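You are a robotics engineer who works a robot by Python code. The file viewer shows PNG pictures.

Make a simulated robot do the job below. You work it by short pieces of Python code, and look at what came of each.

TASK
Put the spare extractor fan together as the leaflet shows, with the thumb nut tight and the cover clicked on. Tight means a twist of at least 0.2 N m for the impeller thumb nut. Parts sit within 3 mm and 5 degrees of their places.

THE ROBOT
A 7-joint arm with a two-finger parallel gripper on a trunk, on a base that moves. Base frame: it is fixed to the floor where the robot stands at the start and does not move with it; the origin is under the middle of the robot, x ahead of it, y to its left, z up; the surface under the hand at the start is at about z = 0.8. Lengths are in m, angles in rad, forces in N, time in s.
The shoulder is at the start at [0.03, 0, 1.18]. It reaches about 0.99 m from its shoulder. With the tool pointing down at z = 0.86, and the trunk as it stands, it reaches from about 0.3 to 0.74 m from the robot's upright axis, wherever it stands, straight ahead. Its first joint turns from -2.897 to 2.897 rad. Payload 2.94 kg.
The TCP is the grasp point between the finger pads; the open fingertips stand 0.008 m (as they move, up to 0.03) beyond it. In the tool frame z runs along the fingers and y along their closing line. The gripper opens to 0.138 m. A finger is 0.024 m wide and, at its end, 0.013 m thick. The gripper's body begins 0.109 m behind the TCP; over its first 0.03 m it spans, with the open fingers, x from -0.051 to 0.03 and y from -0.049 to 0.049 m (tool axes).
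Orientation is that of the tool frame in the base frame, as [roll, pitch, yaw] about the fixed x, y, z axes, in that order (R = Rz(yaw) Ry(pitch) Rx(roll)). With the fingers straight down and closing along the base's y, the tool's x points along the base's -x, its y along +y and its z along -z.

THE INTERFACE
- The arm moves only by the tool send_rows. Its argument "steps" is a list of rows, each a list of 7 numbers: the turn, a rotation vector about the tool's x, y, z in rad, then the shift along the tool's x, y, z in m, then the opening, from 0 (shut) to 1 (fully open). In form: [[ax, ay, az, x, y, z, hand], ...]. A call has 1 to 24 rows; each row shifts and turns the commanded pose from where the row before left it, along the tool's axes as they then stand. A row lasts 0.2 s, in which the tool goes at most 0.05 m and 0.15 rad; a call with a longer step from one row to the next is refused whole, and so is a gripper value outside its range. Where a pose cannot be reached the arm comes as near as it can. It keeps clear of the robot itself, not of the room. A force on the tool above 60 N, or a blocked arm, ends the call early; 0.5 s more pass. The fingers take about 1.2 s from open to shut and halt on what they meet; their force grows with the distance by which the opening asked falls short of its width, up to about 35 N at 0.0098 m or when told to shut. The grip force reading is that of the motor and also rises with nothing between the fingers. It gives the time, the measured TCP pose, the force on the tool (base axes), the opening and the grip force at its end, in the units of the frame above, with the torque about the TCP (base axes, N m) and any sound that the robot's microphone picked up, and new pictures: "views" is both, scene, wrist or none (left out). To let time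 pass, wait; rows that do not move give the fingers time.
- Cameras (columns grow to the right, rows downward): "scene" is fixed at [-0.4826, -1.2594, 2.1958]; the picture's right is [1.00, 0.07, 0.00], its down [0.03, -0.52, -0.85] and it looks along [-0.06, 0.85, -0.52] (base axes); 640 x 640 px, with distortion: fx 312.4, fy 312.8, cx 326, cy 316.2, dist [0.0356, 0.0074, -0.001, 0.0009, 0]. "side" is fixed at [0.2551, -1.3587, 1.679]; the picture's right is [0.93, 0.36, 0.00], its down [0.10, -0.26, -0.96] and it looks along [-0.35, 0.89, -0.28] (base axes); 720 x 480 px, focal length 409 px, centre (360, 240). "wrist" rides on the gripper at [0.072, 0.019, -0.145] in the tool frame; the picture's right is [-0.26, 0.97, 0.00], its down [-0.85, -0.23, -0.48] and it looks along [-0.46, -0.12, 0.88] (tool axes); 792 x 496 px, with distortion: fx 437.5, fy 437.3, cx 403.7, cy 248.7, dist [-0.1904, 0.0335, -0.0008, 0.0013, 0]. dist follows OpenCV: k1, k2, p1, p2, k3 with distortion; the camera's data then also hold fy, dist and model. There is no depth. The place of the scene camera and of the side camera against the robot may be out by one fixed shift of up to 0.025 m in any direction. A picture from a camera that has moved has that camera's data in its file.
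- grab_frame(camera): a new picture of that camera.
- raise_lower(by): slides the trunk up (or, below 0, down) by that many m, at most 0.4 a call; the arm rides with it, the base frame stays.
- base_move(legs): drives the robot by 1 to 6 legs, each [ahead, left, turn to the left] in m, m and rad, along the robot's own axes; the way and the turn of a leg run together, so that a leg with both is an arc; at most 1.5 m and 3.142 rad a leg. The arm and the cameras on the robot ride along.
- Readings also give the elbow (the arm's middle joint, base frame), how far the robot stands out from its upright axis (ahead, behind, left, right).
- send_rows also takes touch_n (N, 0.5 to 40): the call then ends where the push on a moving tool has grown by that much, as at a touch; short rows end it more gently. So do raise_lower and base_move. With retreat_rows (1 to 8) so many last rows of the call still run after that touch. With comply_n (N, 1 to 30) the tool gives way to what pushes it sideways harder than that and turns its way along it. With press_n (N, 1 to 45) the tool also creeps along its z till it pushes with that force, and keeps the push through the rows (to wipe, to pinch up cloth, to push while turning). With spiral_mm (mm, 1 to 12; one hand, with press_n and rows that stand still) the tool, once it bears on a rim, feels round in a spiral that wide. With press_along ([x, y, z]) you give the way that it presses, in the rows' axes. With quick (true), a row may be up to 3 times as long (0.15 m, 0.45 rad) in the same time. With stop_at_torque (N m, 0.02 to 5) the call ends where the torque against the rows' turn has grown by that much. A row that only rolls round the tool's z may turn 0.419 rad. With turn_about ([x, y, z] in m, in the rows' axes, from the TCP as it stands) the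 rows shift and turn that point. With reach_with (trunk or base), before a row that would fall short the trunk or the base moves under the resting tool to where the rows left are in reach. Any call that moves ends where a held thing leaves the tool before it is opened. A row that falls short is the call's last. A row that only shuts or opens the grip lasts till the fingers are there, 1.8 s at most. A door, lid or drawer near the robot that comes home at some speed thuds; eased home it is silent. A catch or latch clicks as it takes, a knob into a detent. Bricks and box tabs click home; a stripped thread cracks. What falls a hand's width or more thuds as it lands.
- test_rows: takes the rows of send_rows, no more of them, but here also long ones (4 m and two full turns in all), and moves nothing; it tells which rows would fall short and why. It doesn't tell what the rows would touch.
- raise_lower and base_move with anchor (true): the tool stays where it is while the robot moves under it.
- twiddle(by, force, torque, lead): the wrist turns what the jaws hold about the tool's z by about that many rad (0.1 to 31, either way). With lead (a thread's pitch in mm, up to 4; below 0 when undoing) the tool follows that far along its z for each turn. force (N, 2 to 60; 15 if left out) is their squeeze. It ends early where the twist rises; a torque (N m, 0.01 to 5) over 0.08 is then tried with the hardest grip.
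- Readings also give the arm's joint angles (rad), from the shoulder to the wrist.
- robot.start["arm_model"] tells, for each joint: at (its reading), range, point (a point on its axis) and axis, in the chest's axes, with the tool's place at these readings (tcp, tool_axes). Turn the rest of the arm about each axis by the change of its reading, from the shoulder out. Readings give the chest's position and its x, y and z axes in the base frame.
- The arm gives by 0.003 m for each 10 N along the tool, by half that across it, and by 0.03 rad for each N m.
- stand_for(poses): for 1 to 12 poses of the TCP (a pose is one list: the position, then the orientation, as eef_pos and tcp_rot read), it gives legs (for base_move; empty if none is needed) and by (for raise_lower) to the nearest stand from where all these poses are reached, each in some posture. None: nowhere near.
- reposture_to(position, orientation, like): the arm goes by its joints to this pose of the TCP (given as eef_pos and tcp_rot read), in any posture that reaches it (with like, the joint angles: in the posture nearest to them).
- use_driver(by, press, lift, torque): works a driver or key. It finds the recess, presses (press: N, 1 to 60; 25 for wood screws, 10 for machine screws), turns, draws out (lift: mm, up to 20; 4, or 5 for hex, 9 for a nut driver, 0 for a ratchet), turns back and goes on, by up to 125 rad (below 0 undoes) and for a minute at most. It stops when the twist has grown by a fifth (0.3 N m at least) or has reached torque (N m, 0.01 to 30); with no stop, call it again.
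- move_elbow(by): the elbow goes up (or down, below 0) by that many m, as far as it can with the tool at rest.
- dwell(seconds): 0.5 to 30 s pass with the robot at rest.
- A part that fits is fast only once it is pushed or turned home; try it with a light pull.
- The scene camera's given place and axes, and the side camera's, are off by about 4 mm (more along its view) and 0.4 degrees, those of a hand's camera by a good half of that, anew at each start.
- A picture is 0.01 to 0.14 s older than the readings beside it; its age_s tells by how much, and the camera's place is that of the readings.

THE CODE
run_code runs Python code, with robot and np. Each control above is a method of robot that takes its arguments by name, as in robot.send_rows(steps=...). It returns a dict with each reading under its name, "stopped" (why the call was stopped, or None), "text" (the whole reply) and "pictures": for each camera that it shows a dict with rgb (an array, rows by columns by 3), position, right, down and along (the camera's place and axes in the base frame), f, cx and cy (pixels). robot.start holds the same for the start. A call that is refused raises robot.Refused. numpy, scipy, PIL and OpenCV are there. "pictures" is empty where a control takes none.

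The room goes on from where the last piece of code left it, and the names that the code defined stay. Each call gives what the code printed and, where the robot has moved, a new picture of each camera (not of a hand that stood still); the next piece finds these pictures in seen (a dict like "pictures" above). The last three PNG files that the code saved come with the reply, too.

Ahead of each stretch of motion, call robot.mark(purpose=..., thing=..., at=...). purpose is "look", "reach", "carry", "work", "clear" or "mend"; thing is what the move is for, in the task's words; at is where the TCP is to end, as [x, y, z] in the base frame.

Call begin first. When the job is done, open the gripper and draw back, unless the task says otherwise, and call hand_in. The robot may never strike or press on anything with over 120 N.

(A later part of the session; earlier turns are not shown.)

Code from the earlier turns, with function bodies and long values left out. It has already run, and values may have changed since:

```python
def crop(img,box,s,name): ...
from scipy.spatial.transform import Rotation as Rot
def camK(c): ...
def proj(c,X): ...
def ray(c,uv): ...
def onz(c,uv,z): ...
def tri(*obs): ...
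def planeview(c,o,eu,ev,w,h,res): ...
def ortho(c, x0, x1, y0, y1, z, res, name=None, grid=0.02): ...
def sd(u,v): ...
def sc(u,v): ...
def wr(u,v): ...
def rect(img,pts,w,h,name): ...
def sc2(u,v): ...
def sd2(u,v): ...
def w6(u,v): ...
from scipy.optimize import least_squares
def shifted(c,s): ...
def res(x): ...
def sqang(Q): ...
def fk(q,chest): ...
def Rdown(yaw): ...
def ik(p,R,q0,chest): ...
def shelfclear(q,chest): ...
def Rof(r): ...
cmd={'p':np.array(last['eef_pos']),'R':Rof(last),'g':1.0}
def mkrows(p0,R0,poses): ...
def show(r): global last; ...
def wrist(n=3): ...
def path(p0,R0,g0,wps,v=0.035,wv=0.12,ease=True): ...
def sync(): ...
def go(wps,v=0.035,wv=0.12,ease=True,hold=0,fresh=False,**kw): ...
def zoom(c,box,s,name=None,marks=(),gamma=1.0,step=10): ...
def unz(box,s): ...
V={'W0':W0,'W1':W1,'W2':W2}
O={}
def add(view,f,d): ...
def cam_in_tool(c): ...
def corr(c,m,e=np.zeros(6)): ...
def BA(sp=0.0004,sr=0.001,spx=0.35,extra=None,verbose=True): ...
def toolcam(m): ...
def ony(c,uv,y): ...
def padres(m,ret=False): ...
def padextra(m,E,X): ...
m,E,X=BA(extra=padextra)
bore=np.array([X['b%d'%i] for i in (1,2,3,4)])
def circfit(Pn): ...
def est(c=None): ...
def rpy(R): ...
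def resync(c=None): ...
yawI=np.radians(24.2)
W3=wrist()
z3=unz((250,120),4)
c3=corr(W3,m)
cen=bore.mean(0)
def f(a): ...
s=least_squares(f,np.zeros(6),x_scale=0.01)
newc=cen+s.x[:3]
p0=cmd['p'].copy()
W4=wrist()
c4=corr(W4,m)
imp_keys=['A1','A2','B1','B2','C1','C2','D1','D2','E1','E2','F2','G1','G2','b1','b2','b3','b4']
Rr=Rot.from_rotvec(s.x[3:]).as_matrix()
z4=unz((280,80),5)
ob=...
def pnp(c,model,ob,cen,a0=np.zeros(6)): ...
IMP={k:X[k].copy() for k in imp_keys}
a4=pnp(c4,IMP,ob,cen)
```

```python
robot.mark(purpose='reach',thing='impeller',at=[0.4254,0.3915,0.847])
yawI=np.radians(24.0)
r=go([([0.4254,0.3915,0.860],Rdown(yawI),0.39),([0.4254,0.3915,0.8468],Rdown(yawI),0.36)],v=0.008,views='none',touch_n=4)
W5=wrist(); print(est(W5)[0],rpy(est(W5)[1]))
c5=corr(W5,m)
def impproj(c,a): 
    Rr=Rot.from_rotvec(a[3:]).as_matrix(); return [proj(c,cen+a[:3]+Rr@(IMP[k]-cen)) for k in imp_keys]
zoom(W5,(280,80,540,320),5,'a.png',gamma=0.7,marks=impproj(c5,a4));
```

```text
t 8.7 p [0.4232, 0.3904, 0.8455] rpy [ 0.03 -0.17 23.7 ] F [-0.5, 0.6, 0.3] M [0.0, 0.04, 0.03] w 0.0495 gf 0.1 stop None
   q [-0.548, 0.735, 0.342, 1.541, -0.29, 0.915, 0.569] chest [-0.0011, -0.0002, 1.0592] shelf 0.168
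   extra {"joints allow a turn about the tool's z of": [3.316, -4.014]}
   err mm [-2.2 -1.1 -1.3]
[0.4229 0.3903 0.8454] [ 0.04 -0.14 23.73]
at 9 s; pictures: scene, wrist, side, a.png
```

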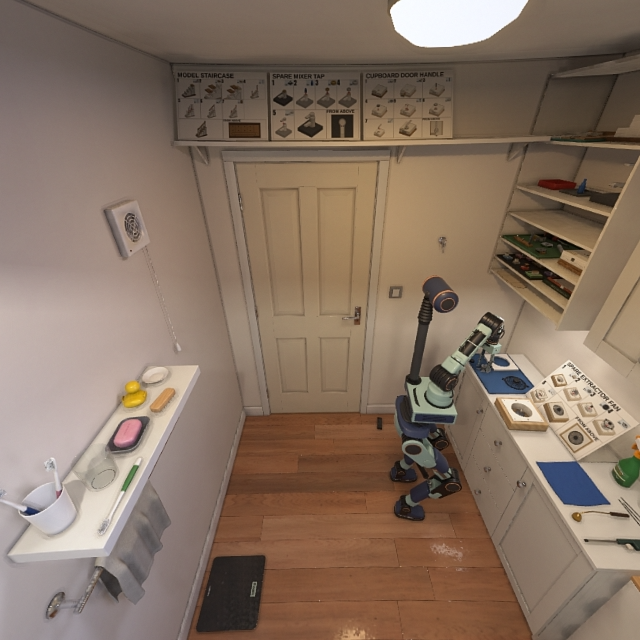

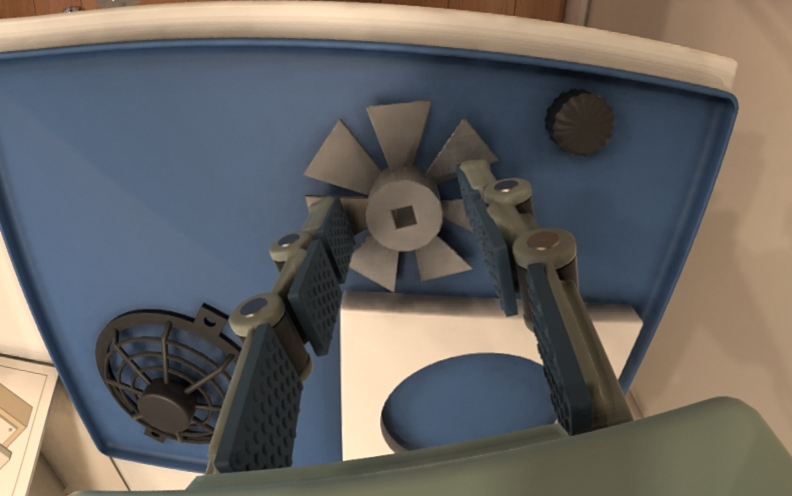

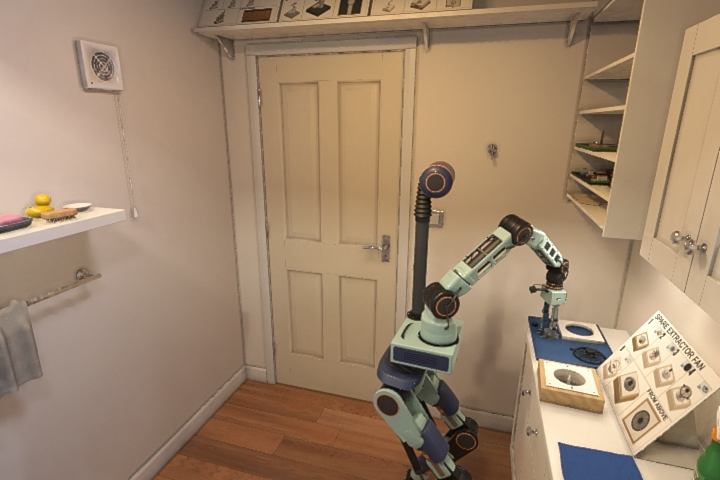

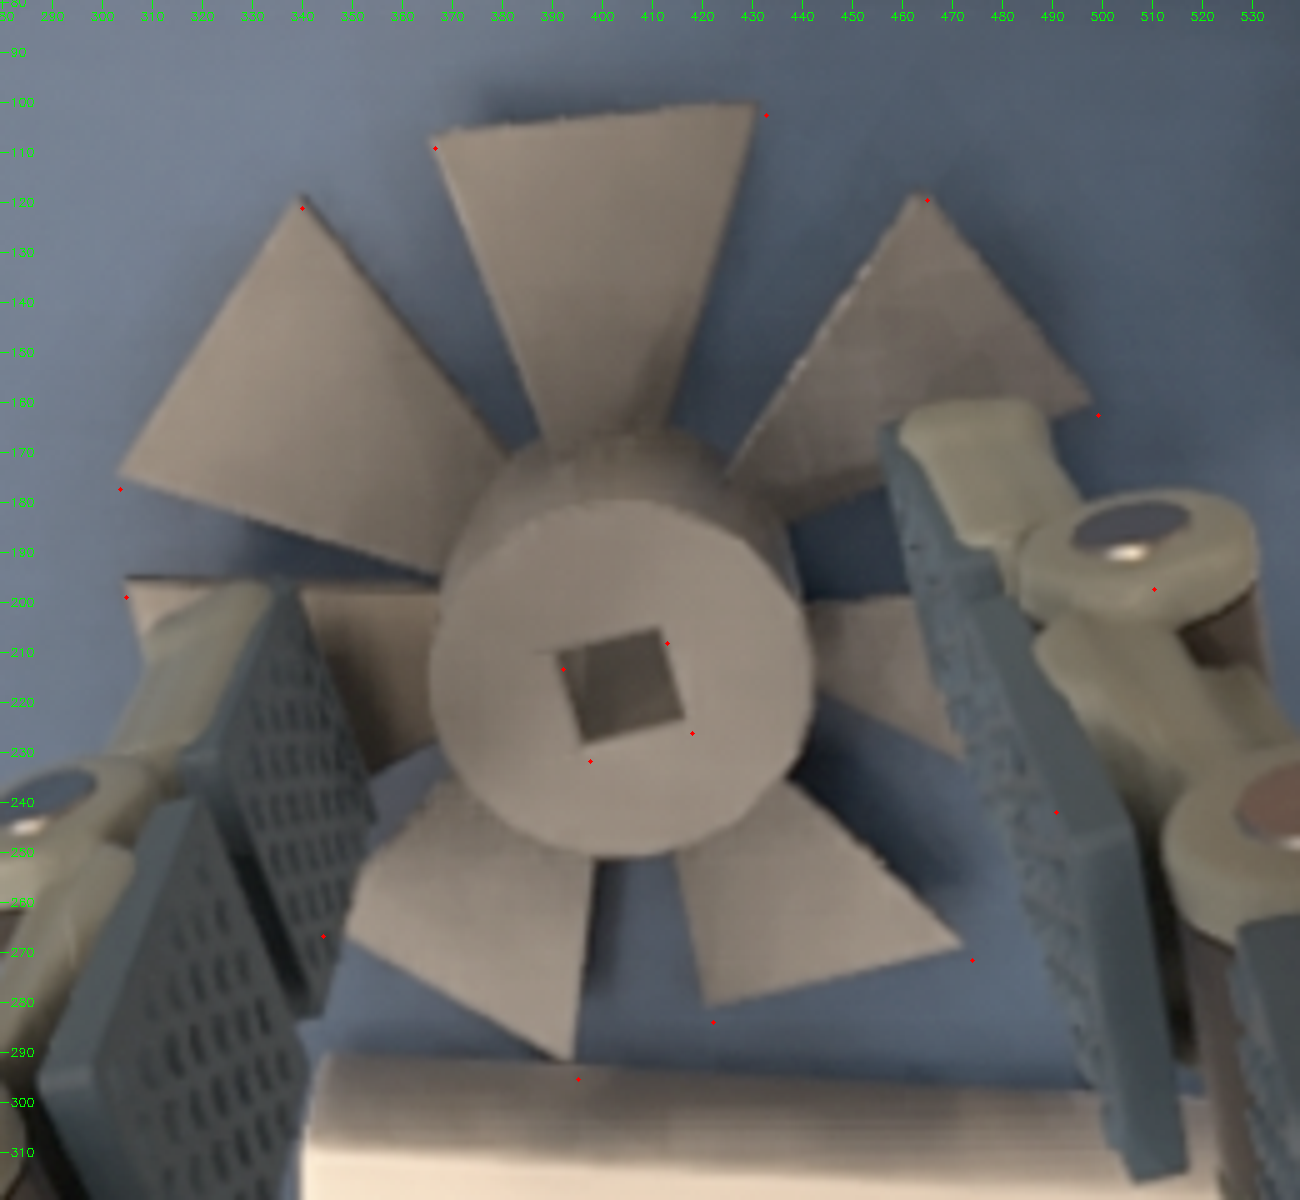

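```python
ob={'A1':z4(428,136),'A2':z4(759,100),'B1':z4(919,187),'B2':z4(1093,403),'D1':z4(965,945),'D2':z4(707,1008),'E1':z4(570,1063),'F2':z4(124,578),'G1':z4(116,474),'G2':z4(302,193),'b1':z4(660,626),'b2':z4(686,718),'b3':z4(583,746),'b4':z4(555,652)}
tc=toolcam(m)
# impeller model in its own frame (x along a bore side, z up, origin at the hub top)
Ry=Rot.from_euler('z',-np.radians(24.2)).as_matrix()
IMPm={k:Ry@(v-cen) for k,v in IMP.items()}
FL=np.diag([-1.,1,-1])
def pnp_tool(model,ob,z0=0.02,c=None):
    c=c or tc
    def f(a):
        R=Rot.from_rotvec(a[3:]).as_matrix()@FL
        return np.concatenate([proj(c,a[:3]+R@model[k])-uv for k,uv in ob.items()])
    s=least_squares(f,np.array([0,0,z0,0,0,0.]),x_scale=0.01); print('in tool mm',s.x[:3]*1000,'rot deg',np.degrees(s.x[3:]),'res',np.abs(s.fun).max().round(2)); return s.x
a=pnp_tool(IMPm,ob)
d=cmd['R']@np.array([a[0],a[1],0])
robot.mark(purpose='reach',thing='impeller',at=list(map(float,cmd['p']+d)))
pg=cmd['p']+d
rows=mkrows(cmd['p'],cmd['R'],[(pg,cmd['R'],0.30),(pg,cmd['R'],0.13)])
r=show(robot.send_rows(steps=rows)); cmd['p']=pg; cmd['g']=0.13
W6=wrist(); zoom(W6,(280,80,540,320),5,'a.png',gamma=0.7);
```

```text
in tool mm [-2.0386 -0.333  21.3036] rot deg [-0.7051  0.2175  0.1207] res 0.57
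t 9.4 p [0.4265, 0.3907, 0.8458] rpy [ 0.03 -0.17 23.7 ] F [-0.8, 0.1, 0.7] M [-0.01, 0.01, 0.03] w 0.032 gf 35.1 stop None
   q [-0.546, 0.738, 0.342, 1.534, -0.29, 0.918, 0.565] chest [-0.0011, -0.0002, 1.0592] shelf 0.167
   extra {"joints allow a turn about the tool's z of": [3.316, -4.014]}
at 9 s; pictures: scene, wrist, side, a.png
```

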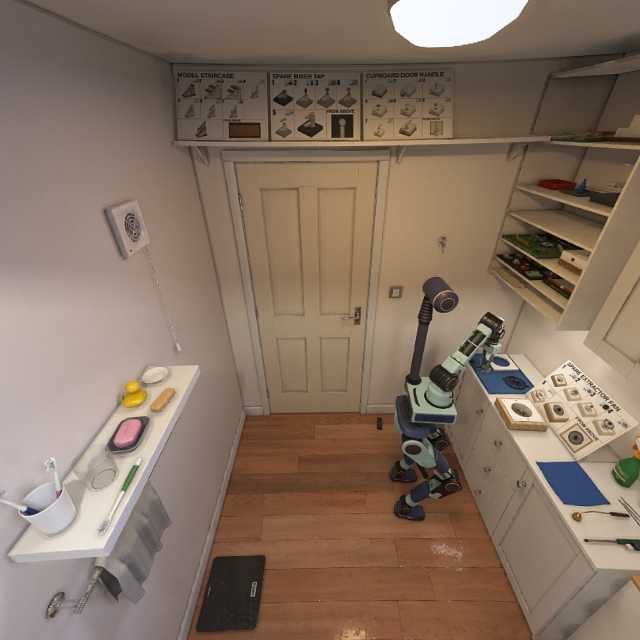

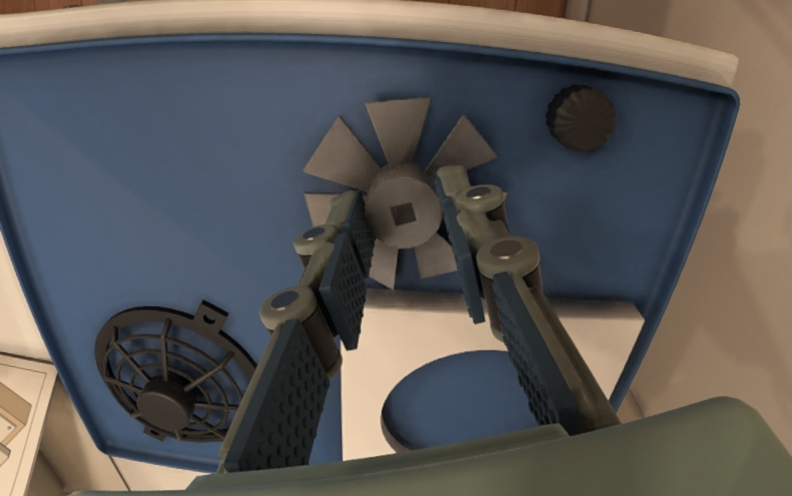

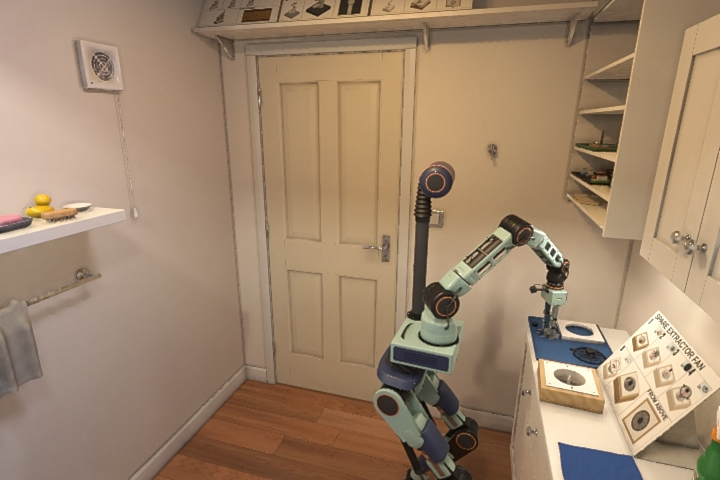

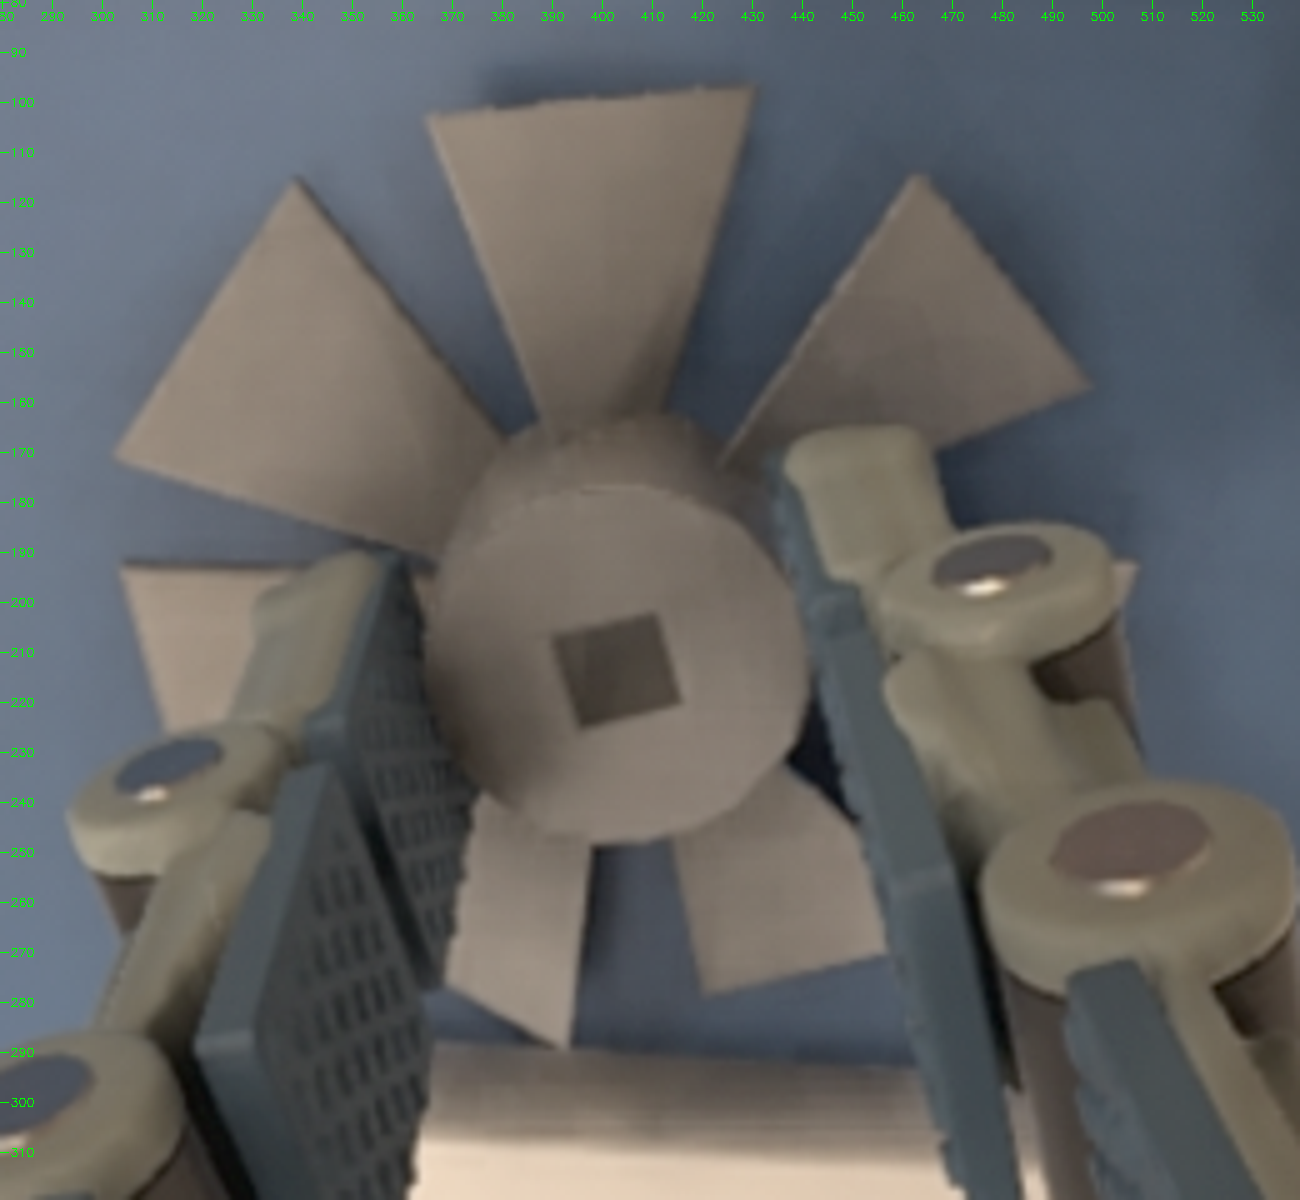

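```python
robot.mark(purpose='carry',thing='impeller',at=[0.470,0.004,0.87])
p0=cmd['p'].copy(); g=cmd['g']
r=go([([p0[0]-0.002,p0[1]-0.003,0.882],Rdown(yawI),g),([0.432,0.35,0.915],Rdown(0.36),g),([0.445,0.27,0.93],Rdown(0.22),g),([0.465,0.095,0.928],Rdown(0.014),g)],v=0.032,views='none')
W7=wrist(5); print(est(W7)[0],rpy(est(W7)[1]))
zoom(W7,(0,0,792,496),2,'a.png',step=50);
zoom(W7,(180,160,300,280),9,'b.png');
```

```text
t 12.5 p [0.4627, 0.0933, 0.9283] rpy [-0.44 -0.29  0.89] F [-0.1, -0.1, 0.2] M [0.0, 0.01, -0.03] w 0.032 gf 34.2 stop None
   q [-0.045, 0.328, 0.202, 1.916, -0.093, 0.902, 0.281] chest [-0.0012, -0.0001, 1.0592] shelf 0.116
   extra {"joints allow a turn about the tool's z of": [2.967, -4.189]}
   err mm [-2.3 -1.7  0.3]
[0.4631 0.0935 0.9282] [-0.39 -0.32  0.89]
at 12 s; pictures: scene, wrist, side, a.png, b.png
```

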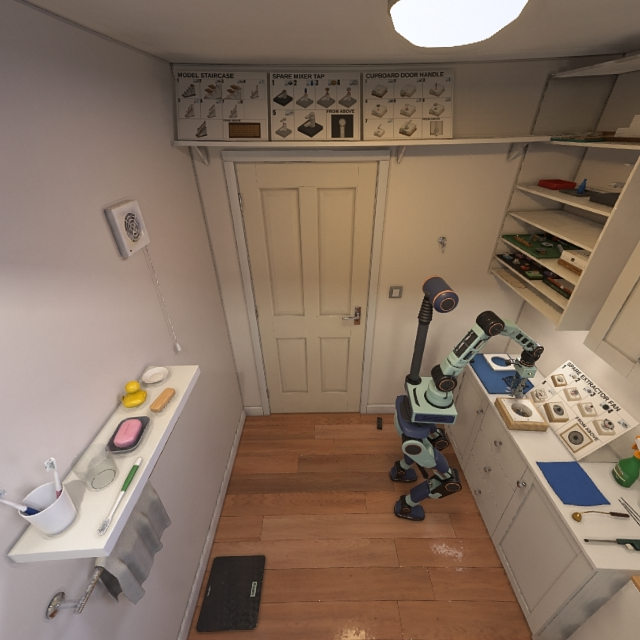

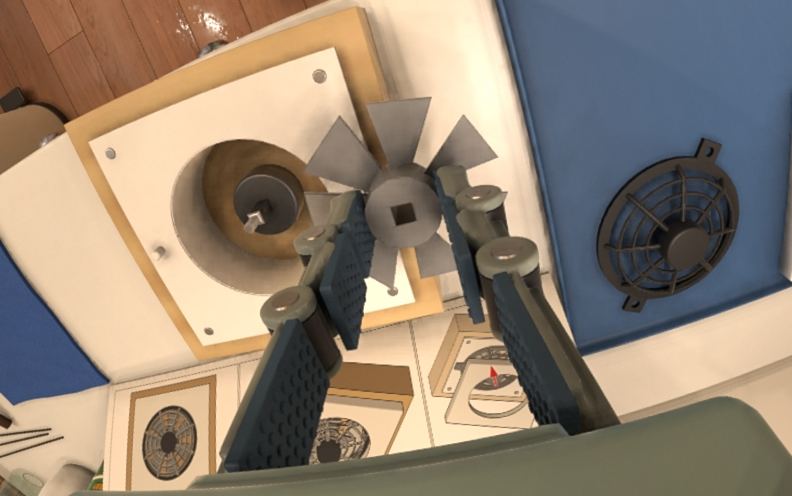

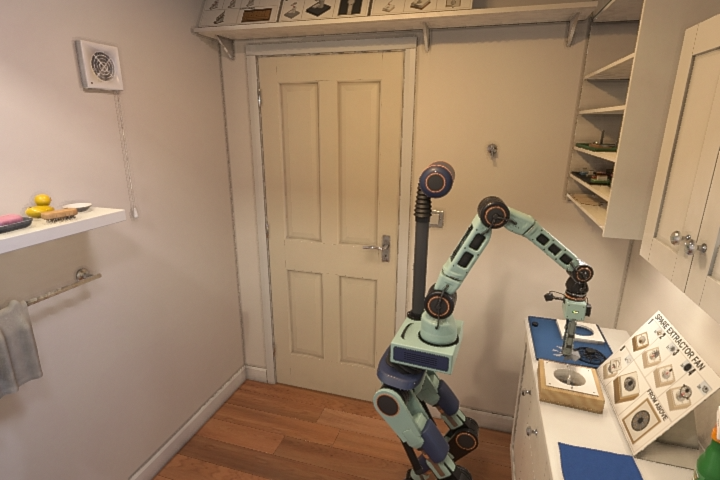

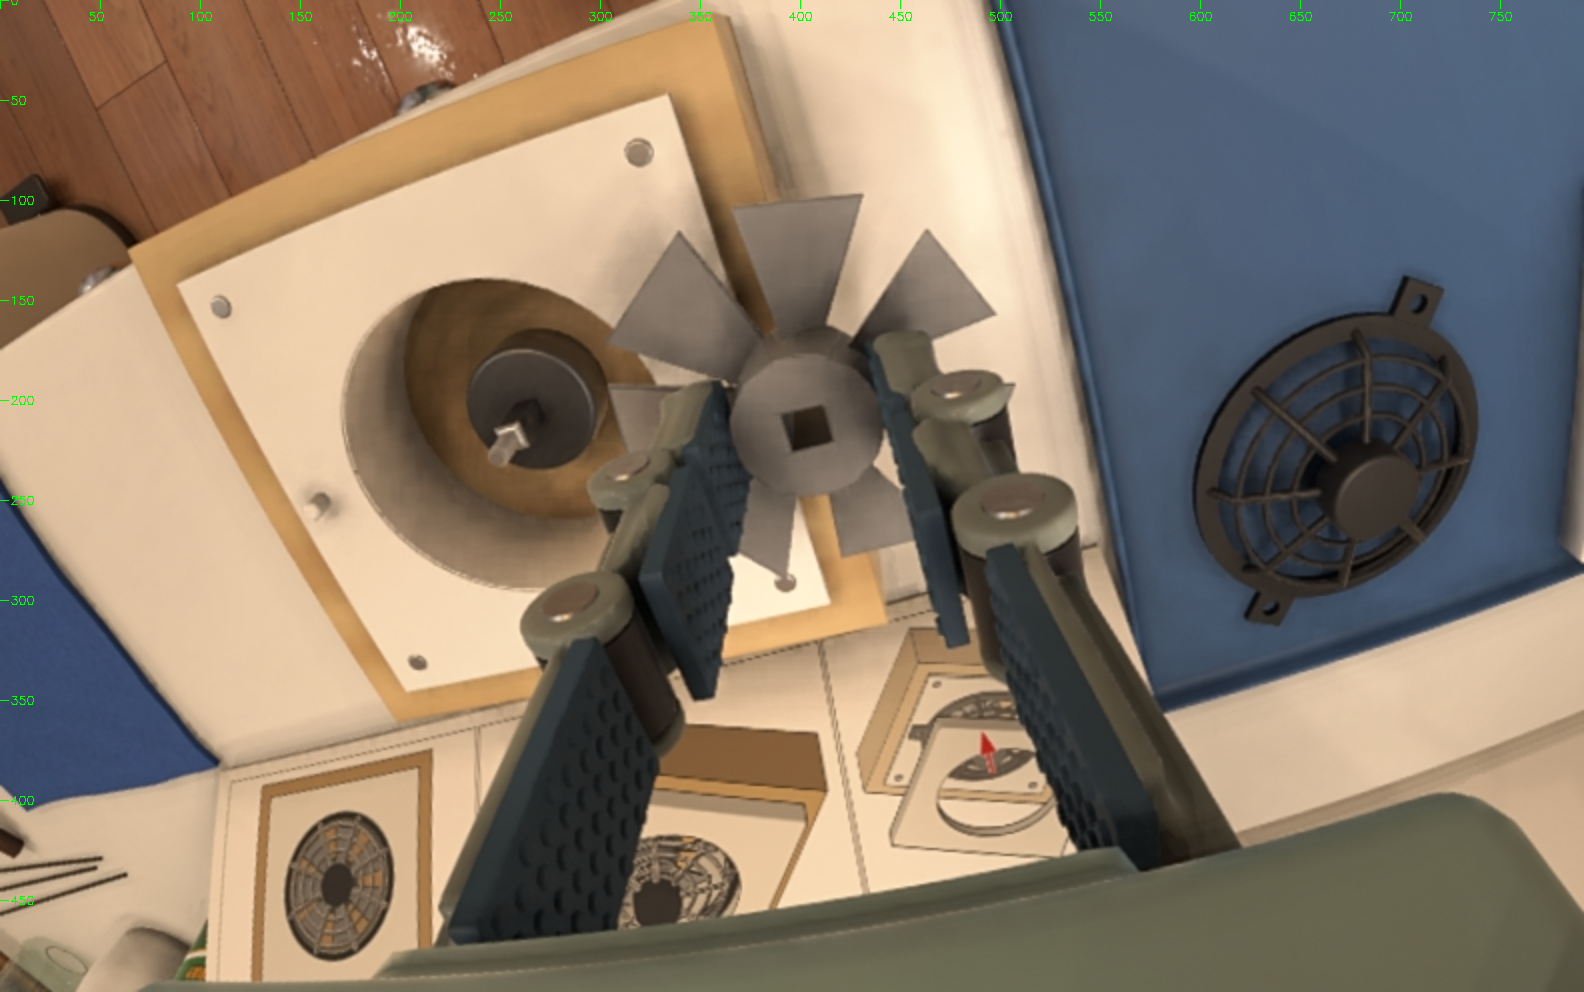

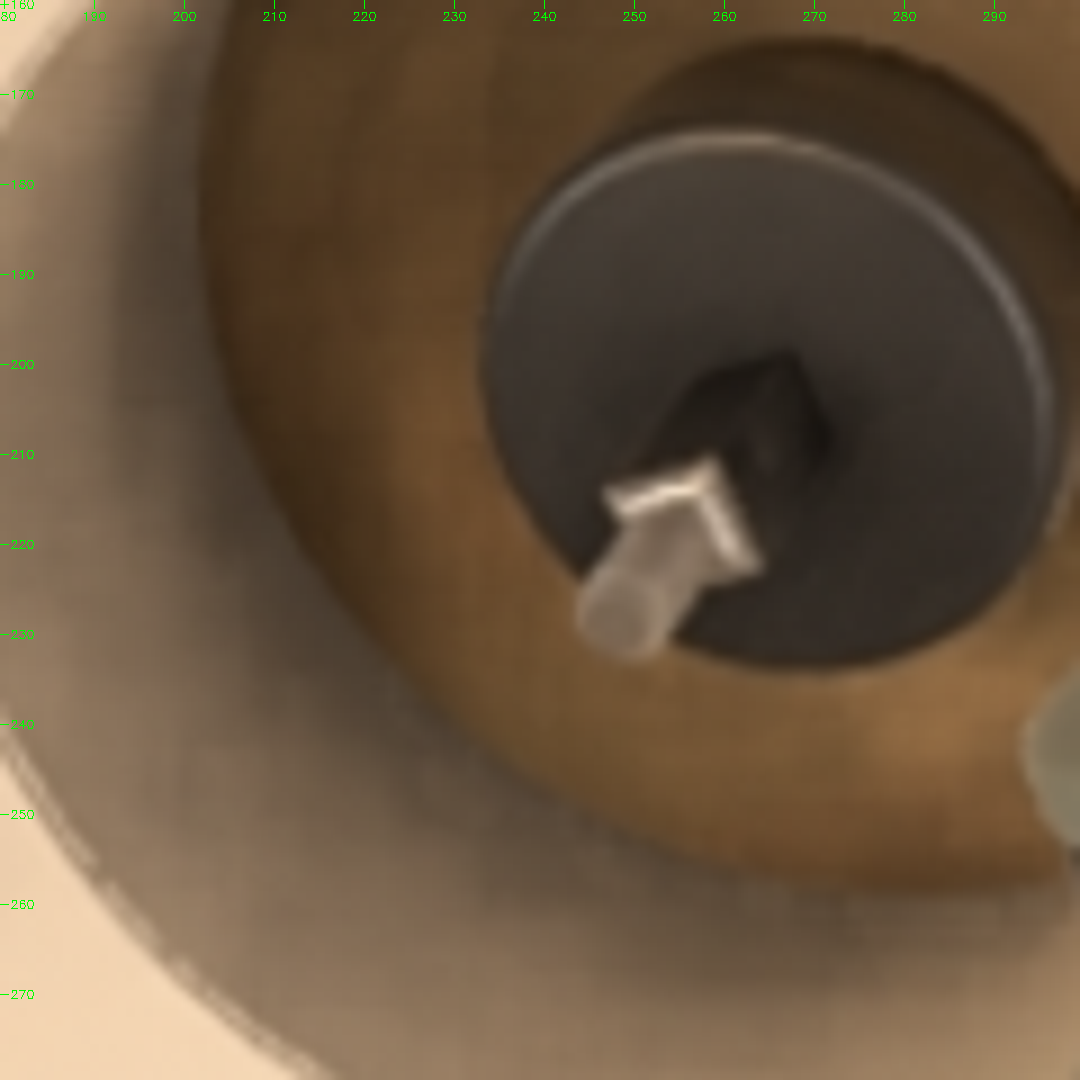

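```python
z7=unz((180,160),9)
def edgepts(c,pts3,nrm3,rng=3.0,sign=0,ch=None):
    """sub-pixel edge near projected model points, searched along the projected normal"""
    img=c['rgb'].astype(np.float32); gimg=img.mean(2) if ch is None else img@np.array(ch,np.float32)
    uv=proj(c,pts3); n=proj(c,pts3+0.001*nrm3)-uv
    tt=proj(c,pts3+0.001*np.cross(nrm3,[0,0,1.]))-uv; tt/=np.linalg.norm(tt,axis=1,keepdims=True)
    nn=np.stack([-tt[:,1],tt[:,0]],1); nn*=np.sign((nn*n).sum(1))[:,None]
    t=np.arange(-rng,rng+.01,0.1)
    S=uv[:,None]+t[None,:,None]*nn[:,None]
    from scipy.ndimage import map_coordinates,gaussian_filter1d
    pr=np.mean([map_coordinates(gimg,[(S+k*tt[:,None])[...,1],(S+k*tt[:,None])[...,0]],order=3,mode='nearest') for k in (-1,0,1)],0)
    gr=gaussian_filter1d(pr,4,axis=1,order=1)*10
    sc_=np.abs(gr) if sign==0 else gr*sign
    i=sc_.argmax(1); ok=(i>2)&(i<len(t)-3)&(uv[:,0]>2)&(uv[:,0]<789)&(uv[:,1]>2)&(uv[:,1]<493)
    return uv+t[i][:,None]*nn, sc_.max(1)*ok
V['W7']=W7
add('W7',wr,dict(pNL=(668,95),pNR=(178,285),pFL=(830,603),pFR=(405,692),scrNR=(220.5,307),scrNL=(639,152),scrFL=(785,582),scrFR=(418,662),ear1=(1417,299),ear2=(1269,609),gcap=(1378,496),earc=(1406,276),earc2=(1280,624),leaf=(1095,546)))
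add('W0',wr,dict(scrNL=(533,362)))
V['W4']=W4; V['W5']=W5
add('W4',lambda u,v:(u,v),dict(ear1=(226.7,290.3),earc=(221.5,273.0)))
zoom(W4,(100,260,260,430),6,'a.png',gamma=0.6,marks=[proj(corr(W4,m),X[k]) for k in ('ear1','ear2','earc','earc2','gcap')]);
zoom(W7,(580,125,750,325),6,'b.png',gamma=0.6,marks=[O[k]['W7'] for k in ('ear1','ear2','earc','earc2','gcap')]);
zoom(W7,(280,80,540,320),5,'c.png',gamma=0.9);
```

```text
at 12 s; pictures: a.png, b.png, c.png
```

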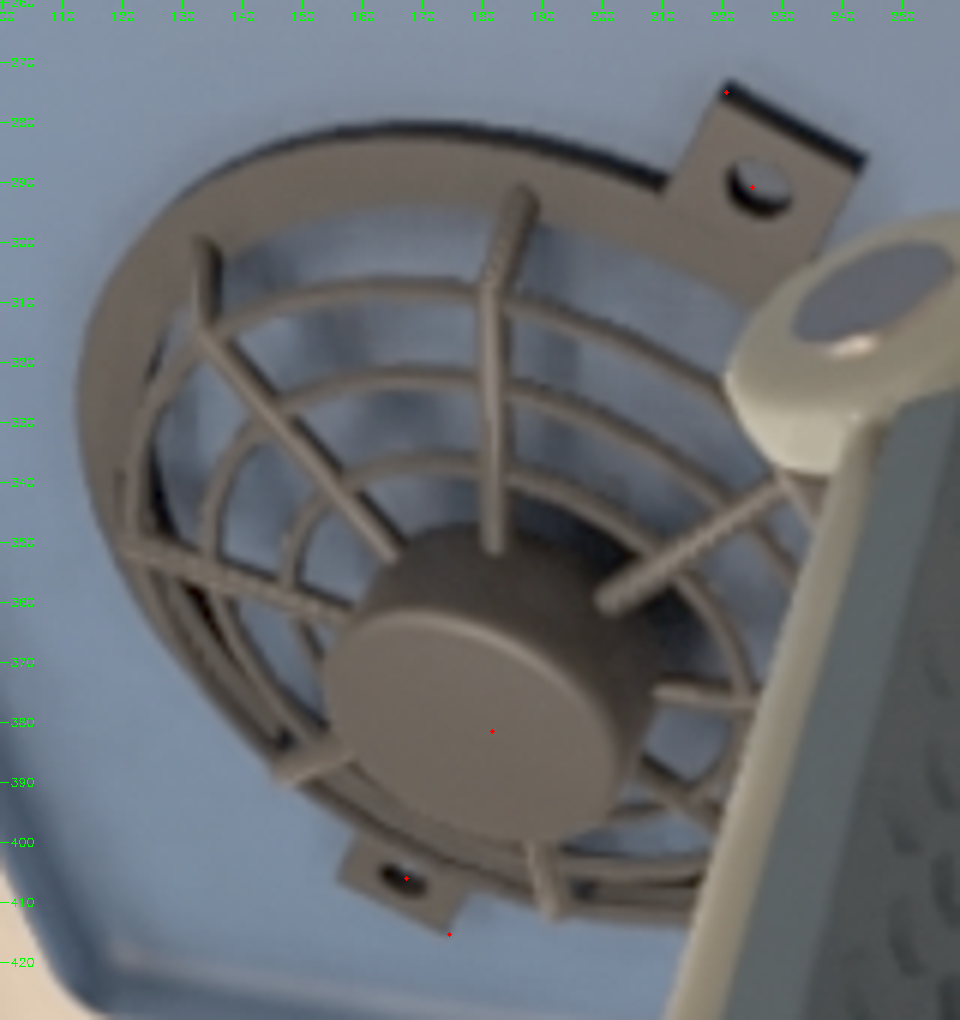

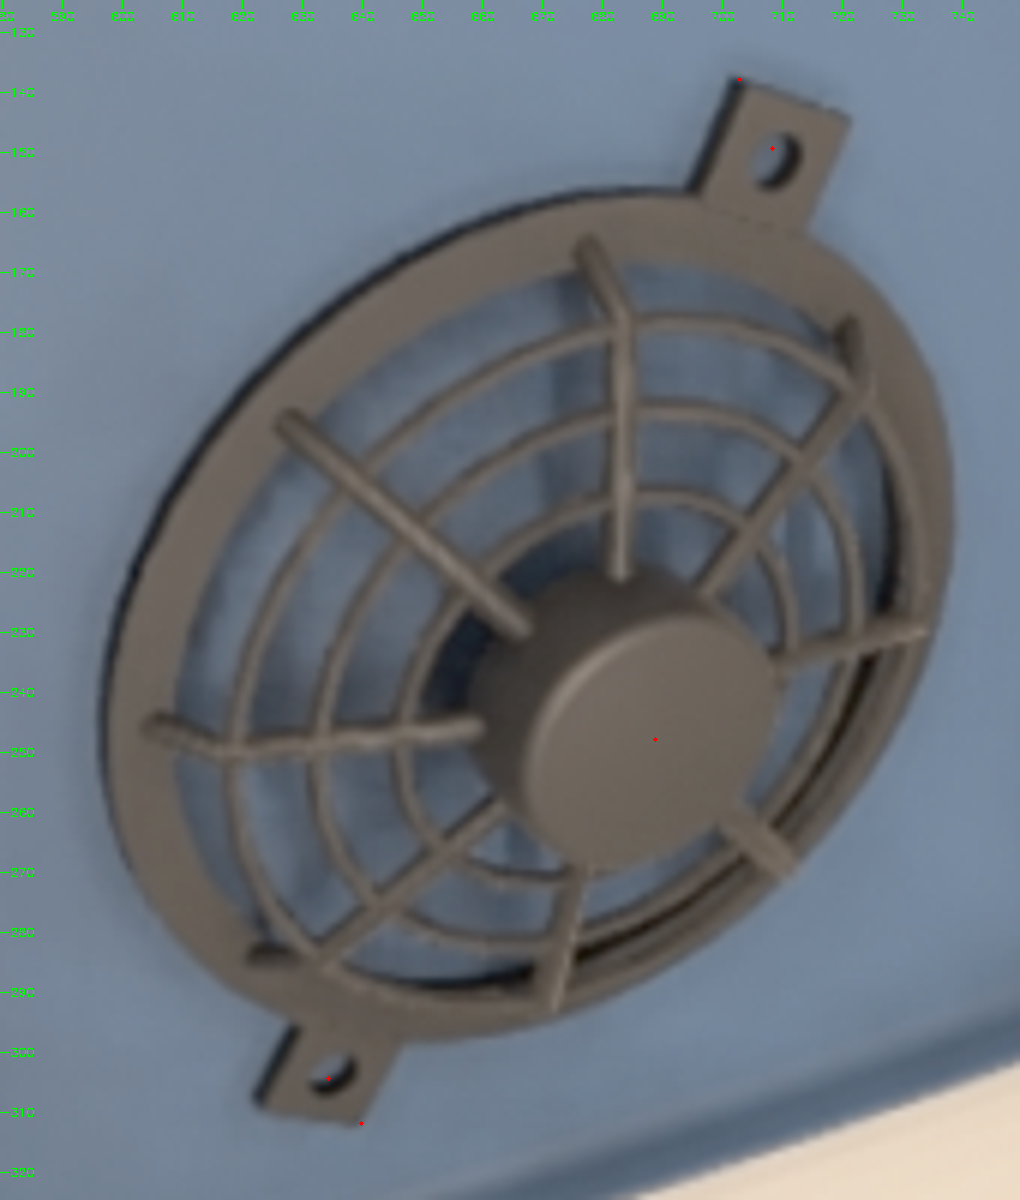

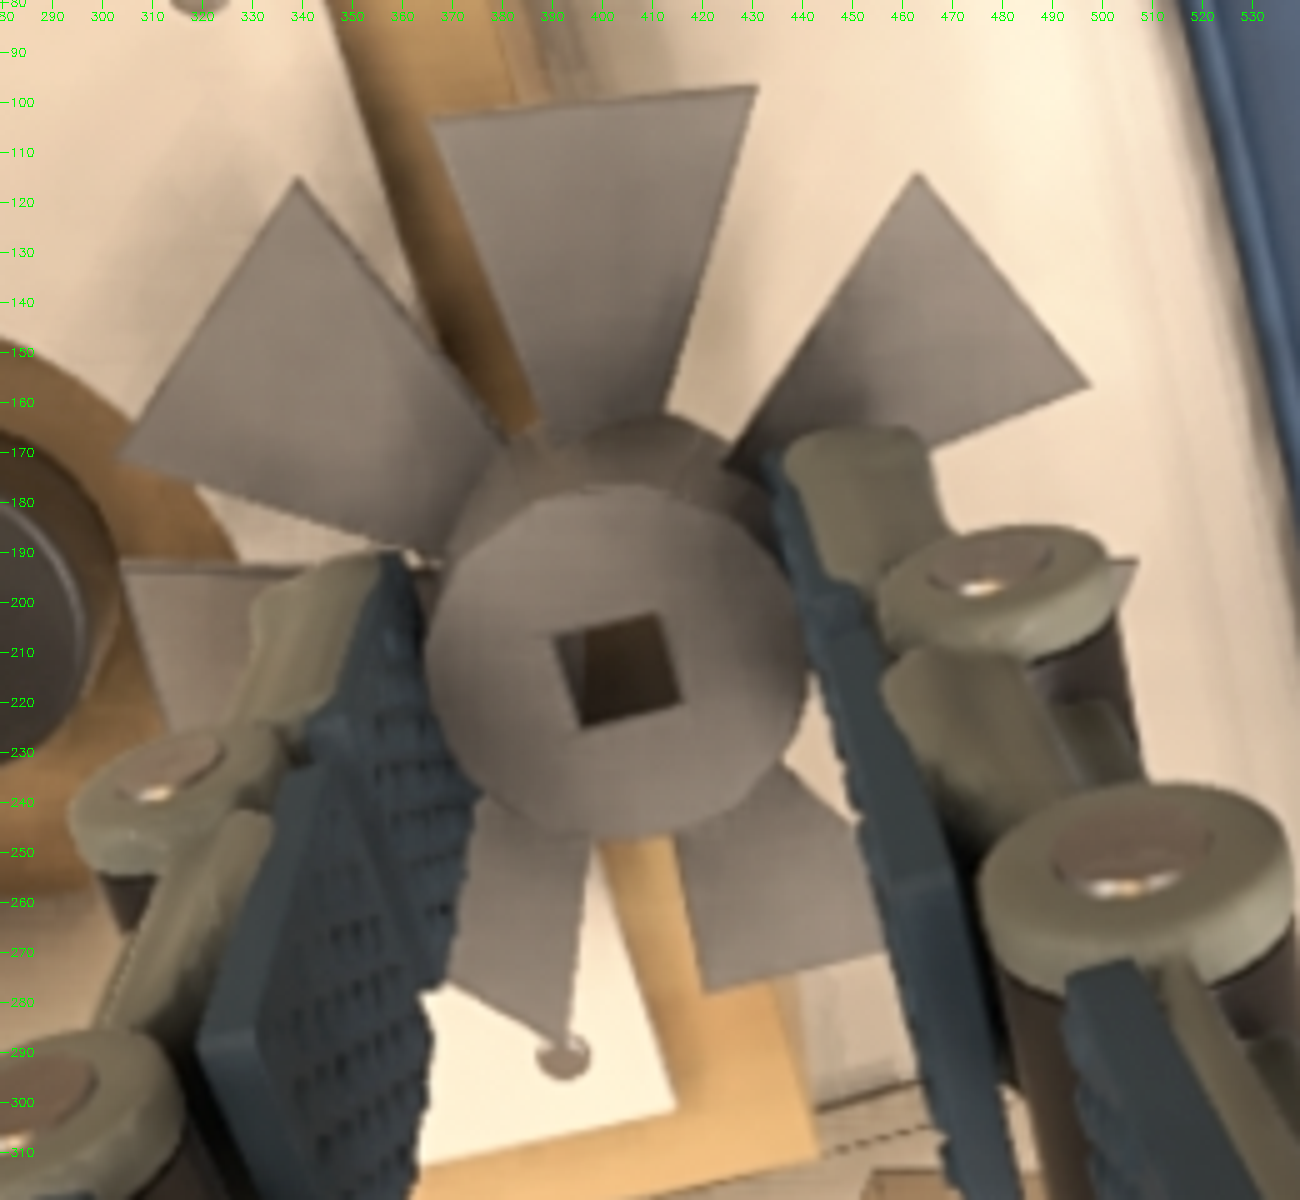

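```python
zg4=unz((100,260),6); zg7=unz((580,125),6)
del V['W5']
for k in ('gcap',): O.pop(k)
add('W4',zg4,dict(ear1=(759,187),earc=(720,97),earcb=(862,173),ear2=(404,880),earc2=(449,935),earc2b=(335,880),gcap=(472,728)))
add('W7',zg7,dict(ear1=(777,162),earc=(746,80),earcb=(853,120),ear2=(334,1075),earc2=(360,1126),earc2b=(259,1110),gcap=(652,745)))
for v in ('W0','W1','W2'): O['earc'].pop(v,None)
O['leaf'].pop('W7')
m,E,X=BA(sp=0.0007,sr=0.0015,spx=0.4,extra=padextra)
for k in X:
    if k not in imp_keys: print(k,X[k],{v:np.round(proj(corr(V[v],m,E[v]),X[k])-O[k][v],1).tolist() for v in O[k]})
c7=corr(W7,m,E['W7'])
zp=np.mean([X[k][2] for k in ('pNL','pNR','pFL')]); print('zp',zp)
Pc=onz(c7,np.array([O[k]['W7'] for k in ('pNL','pNR','pFR','pFL')]),zp); print(Pc,Pc.mean(0),sqang(Pc[:,:2]))
Sc=onz(c7,np.array([O[k]['W7'] for k in ('scrNL','scrNR','scrFR','scrFL')]),zp); print(Sc.mean(0),sqang(Sc[:,:2]))
HC=Pc.mean(0)
def onaxis(c,uv,xy):
    p,v=ray(c,uv); t=((np.array(xy)-p[:2])@v[:2])/(v[:2]@v[:2]); return p+t*v
print('stud top',onaxis(c7,z7(622,617),HC[:2]))
print('motor top',onaxis(c7,z7(770,400),HC[:2]))
print('sq top',onaxis(c7,z7(684,527),HC[:2]))
zs=onaxis(c7,z7(684,527),HC[:2])[2]
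S3=onz(c7,np.array([z7(602,487),z7(715,455),z7(766,570)]),zs); d=np.diff(S3,axis=0); print(np.linalg.norm(d,axis=1),np.degrees(np.arctan2(d[:,1],d[:,0])))
print('pin base',onz(c7,wr(321,502),zp))
tc=toolcam(m)
ob={'A1':z4(428,118),'A2':z4(759,85),'B1':z4(918,171),'B2':z4(1092,385),'C1':z4(1139,560),'D2':z4(704,994),'E1':z4(568,1048),'F2':z4(120,563),'G1':z4(114,456),'G2':z4(298,175),'b1':z4(656,611),'b2':z4(683,703),'b3':z4(580,730),'b4':z4(552,636)}
aI=pnp_tool(IMPm,ob)
```

```text
cost 58.4 mount [-0.676   1.975   2.0809 -2.0747 -3.5474 -1.4156] +- [0.4608 0.7444 1.4881 3.4528 2.4888 1.4916]
W0 [ 0.365   1.1047  0.3488  1.0386 -0.347   1.0316]
W1 [-0.5404  0.0809 -0.3886  0.9713 -0.3287  0.3042]
W2 [ 0.2344 -0.5906 -0.0887 -0.6665 -0.71   -1.3329]
W7 [ 0.1247 -0.1375  0.0161  0.3552  0.7332 -0.1957]
W4 [-0.0293 -0.0472  0.1229 -0.4279 -0.002  -0.747 ]
covNL [0.4695 0.5274 0.816 ] {'W0': [-1.3, -0.1], 'W2': [0.2, 0.2]}
nut [0.377  0.458  0.8177] {'W0': [0.0, -0.0], 'W1': [0.0, -0.5], 'W2': [-0.1, 0.2]}
pNL [0.3952 0.0769 0.8528] {'W0': [-0.5, 0.1], 'W1': [-0.1, -0.2], 'W7': [0.4, 0.1]}
pNR [ 0.3979 -0.0731  0.8545] {'W0': [0.0, 0.1], 'W1': [0.1, -0.0], 'W7': [-0.1, -0.1]}
pFL [0.5443 0.0799 0.8551] {'W0': [0.1, -0.0], 'W1': [-0.0, 0.0], 'W7': [-0.0, 0.0]}
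ear1 [0.5107 0.296  0.807 ] {'W0': [0.2, 0.1], 'W1': [-0.2, 0.2], 'W7': [-0.0, -0.5], 'W4': [0.1, 0.1]}
ear2 [0.6263 0.2407 0.807 ] {'W0': [1.1, 0.2], 'W1': [0.2, -0.0], 'W2': [-0.2, -0.3], 'W7': [-0.1, 0.2], 'W4': [-0.0, -0.2]}
covFR [0.6354 0.3804 0.8203] {'W0': [0.0, 0.0], 'W2': [-0.0, -0.0]}
scrNR [ 0.4083 -0.0626  0.8543] {'W0': [-0.0, 0.1], 'W1': [0.1, -0.0], 'W7': [-0.0, -0.1]}
scrFL [0.5341 0.0685 0.8543] {'W0': [-0.0, -0.2], 'W1': [0.1, 0.1], 'W7': [-0.1, 0.1]}
woodb [0.3816 0.0892 0.7956] {'W0': [0.2, 0.2], 'W1': [-0.1, -0.1]}
leaf [0.5767 0.1748 0.8067] {'W0': [-0.1, -2.5], 'W1': [-0.1, 0.2], 'W2': [0.1, 0.2]}
earc [0.5011 0.2922 0.8062] {'W7': [0.1, 0.4], 'W4': [-0.0, -0.3]}
earc2 [0.6363 0.245  0.8067] {'W0': [-0.0, 0.0], 'W1': [0.2, -0.0], 'W2': [0.0, -0.1], 'W7': [-0.1, 0.0], 'W4': [-0.1, 0.0]}
scrNL [0.4059 0.0664 0.855 ] {'W7': [0.0, 0.0], 'W0': [-0.0, -0.0]}
earcb [0.5076 0.3064 0.8067] {'W4': [0.0, 0.4], 'W7': [-0.2, -0.5]}
earc2b [0.6295 0.2305 0.8066] {'W4': [-0.0, -0.3], 'W7': [0.1, 0.2]}
gcap [0.5687 0.2684 0.8302] {'W4': [0.0, 0.2], 'W7': [-0.1, -0.2]}
zp 0.8541352331775932
[[ 0.3951  0.077   0.8541]
 [ 0.398  -0.0734  0.8541]
 [ 0.5478 -0.0712  0.8541]
 [ 0.545   0.0798  0.8541]] [0.4715 0.003  0.8541] (np.float64(1.0236359467347027), array([0.1504, 0.1499, 0.151 , 0.1499]))
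[0.4713 0.0031 0.8541] (np.float64(1.1280217227499896), array([0.1289, 0.1284, 0.1282, 0.1282]))
stud top [0.4714 0.003  0.8596]
motor top [0.4712 0.0028 0.8259]
sq top [0.4714 0.003  0.8464]
[0.0082 0.0084] [90.8598  0.8206]
pin base [ 0.473  -0.0619  0.8541]
in tool mm [-0.5111 -0.1846 21.4381] rot deg [-0.5469  0.6139  0.2729] res 1.03
at 12 s; pictures: none, as the robot has not moved
```

```python
HC=np.array([0.4714,0.0030,0.8541]); HY=np.radians(1.05)
g=cmd['g']; yI=HY+np.radians(0.2)
off=Rdown(yI)@np.array([-0.0005,-0.0002,0])
tgt=np.array([HC[0]-off[0],HC[1]-off[1],0.909])
r=go([([0.470,0.03,0.924],Rdown(yI),g),([tgt[0],tgt[1]+0.002,0.917],Rdown(yI),g),(tgt,Rdown(yI),g)],v=0.02,views='none')
W8=wrist(5); print(est(W8)[0],rpy(est(W8)[1]))
def H2W(P_,hc=None,hy=None):
    return (HC if hc is None else hc)+np.asarray(P_)@Rot.from_euler('z',HY if hy is None else hy).as_matrix().T
def housing_marks(c):
    t=np.linspace(-0.075,0.075,11); pts=[[a,b,0] for a in t for b in (-0.075,0.075)]+[[b,a,0] for a in t for b in (-0.075,0.075)]
    pts+=[[0.048*np.cos(a),0.048*np.sin(a),0] for a in np.arange(0,6.28,0.3)]+[[a,b,0] for a in (-0.0642,0.0642) for b in (-0.0642,0.0642)]+[[0,0.065,0],[0,-0.065,0]]
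    return list(proj(c,H2W(pts)))
zoom(W8,(0,0,792,496),2,'a.png',step=50,marks=housing_marks(corr(W8,m)));
zoom(W7,(0,0,792,496),2,'b.png',step=50,marks=housing_marks(c7));
```

```text
t 14.2 p [0.4703, 0.0025, 0.9088] rpy [-0.26 -0.11  1.47] F [0.1, 0.0, 0.6] M [-0.01, 0.0, -0.04] w 0.032 gf 34.7 stop None
   q [0.117, 0.349, 0.148, 1.948, -0.075, 0.846, 0.049] chest [-0.001, -0.0003, 1.0592] shelf 0.142
   extra {"joints allow a turn about the tool's z of": [3.84, -3.84]}
   err mm [-0.6 -0.7 -0.2]
[0.4703 0.0022 0.909 ] [-0.27 -0.22  1.4 ]
at 14 s; pictures: scene, wrist, side, a.png, b.png
```

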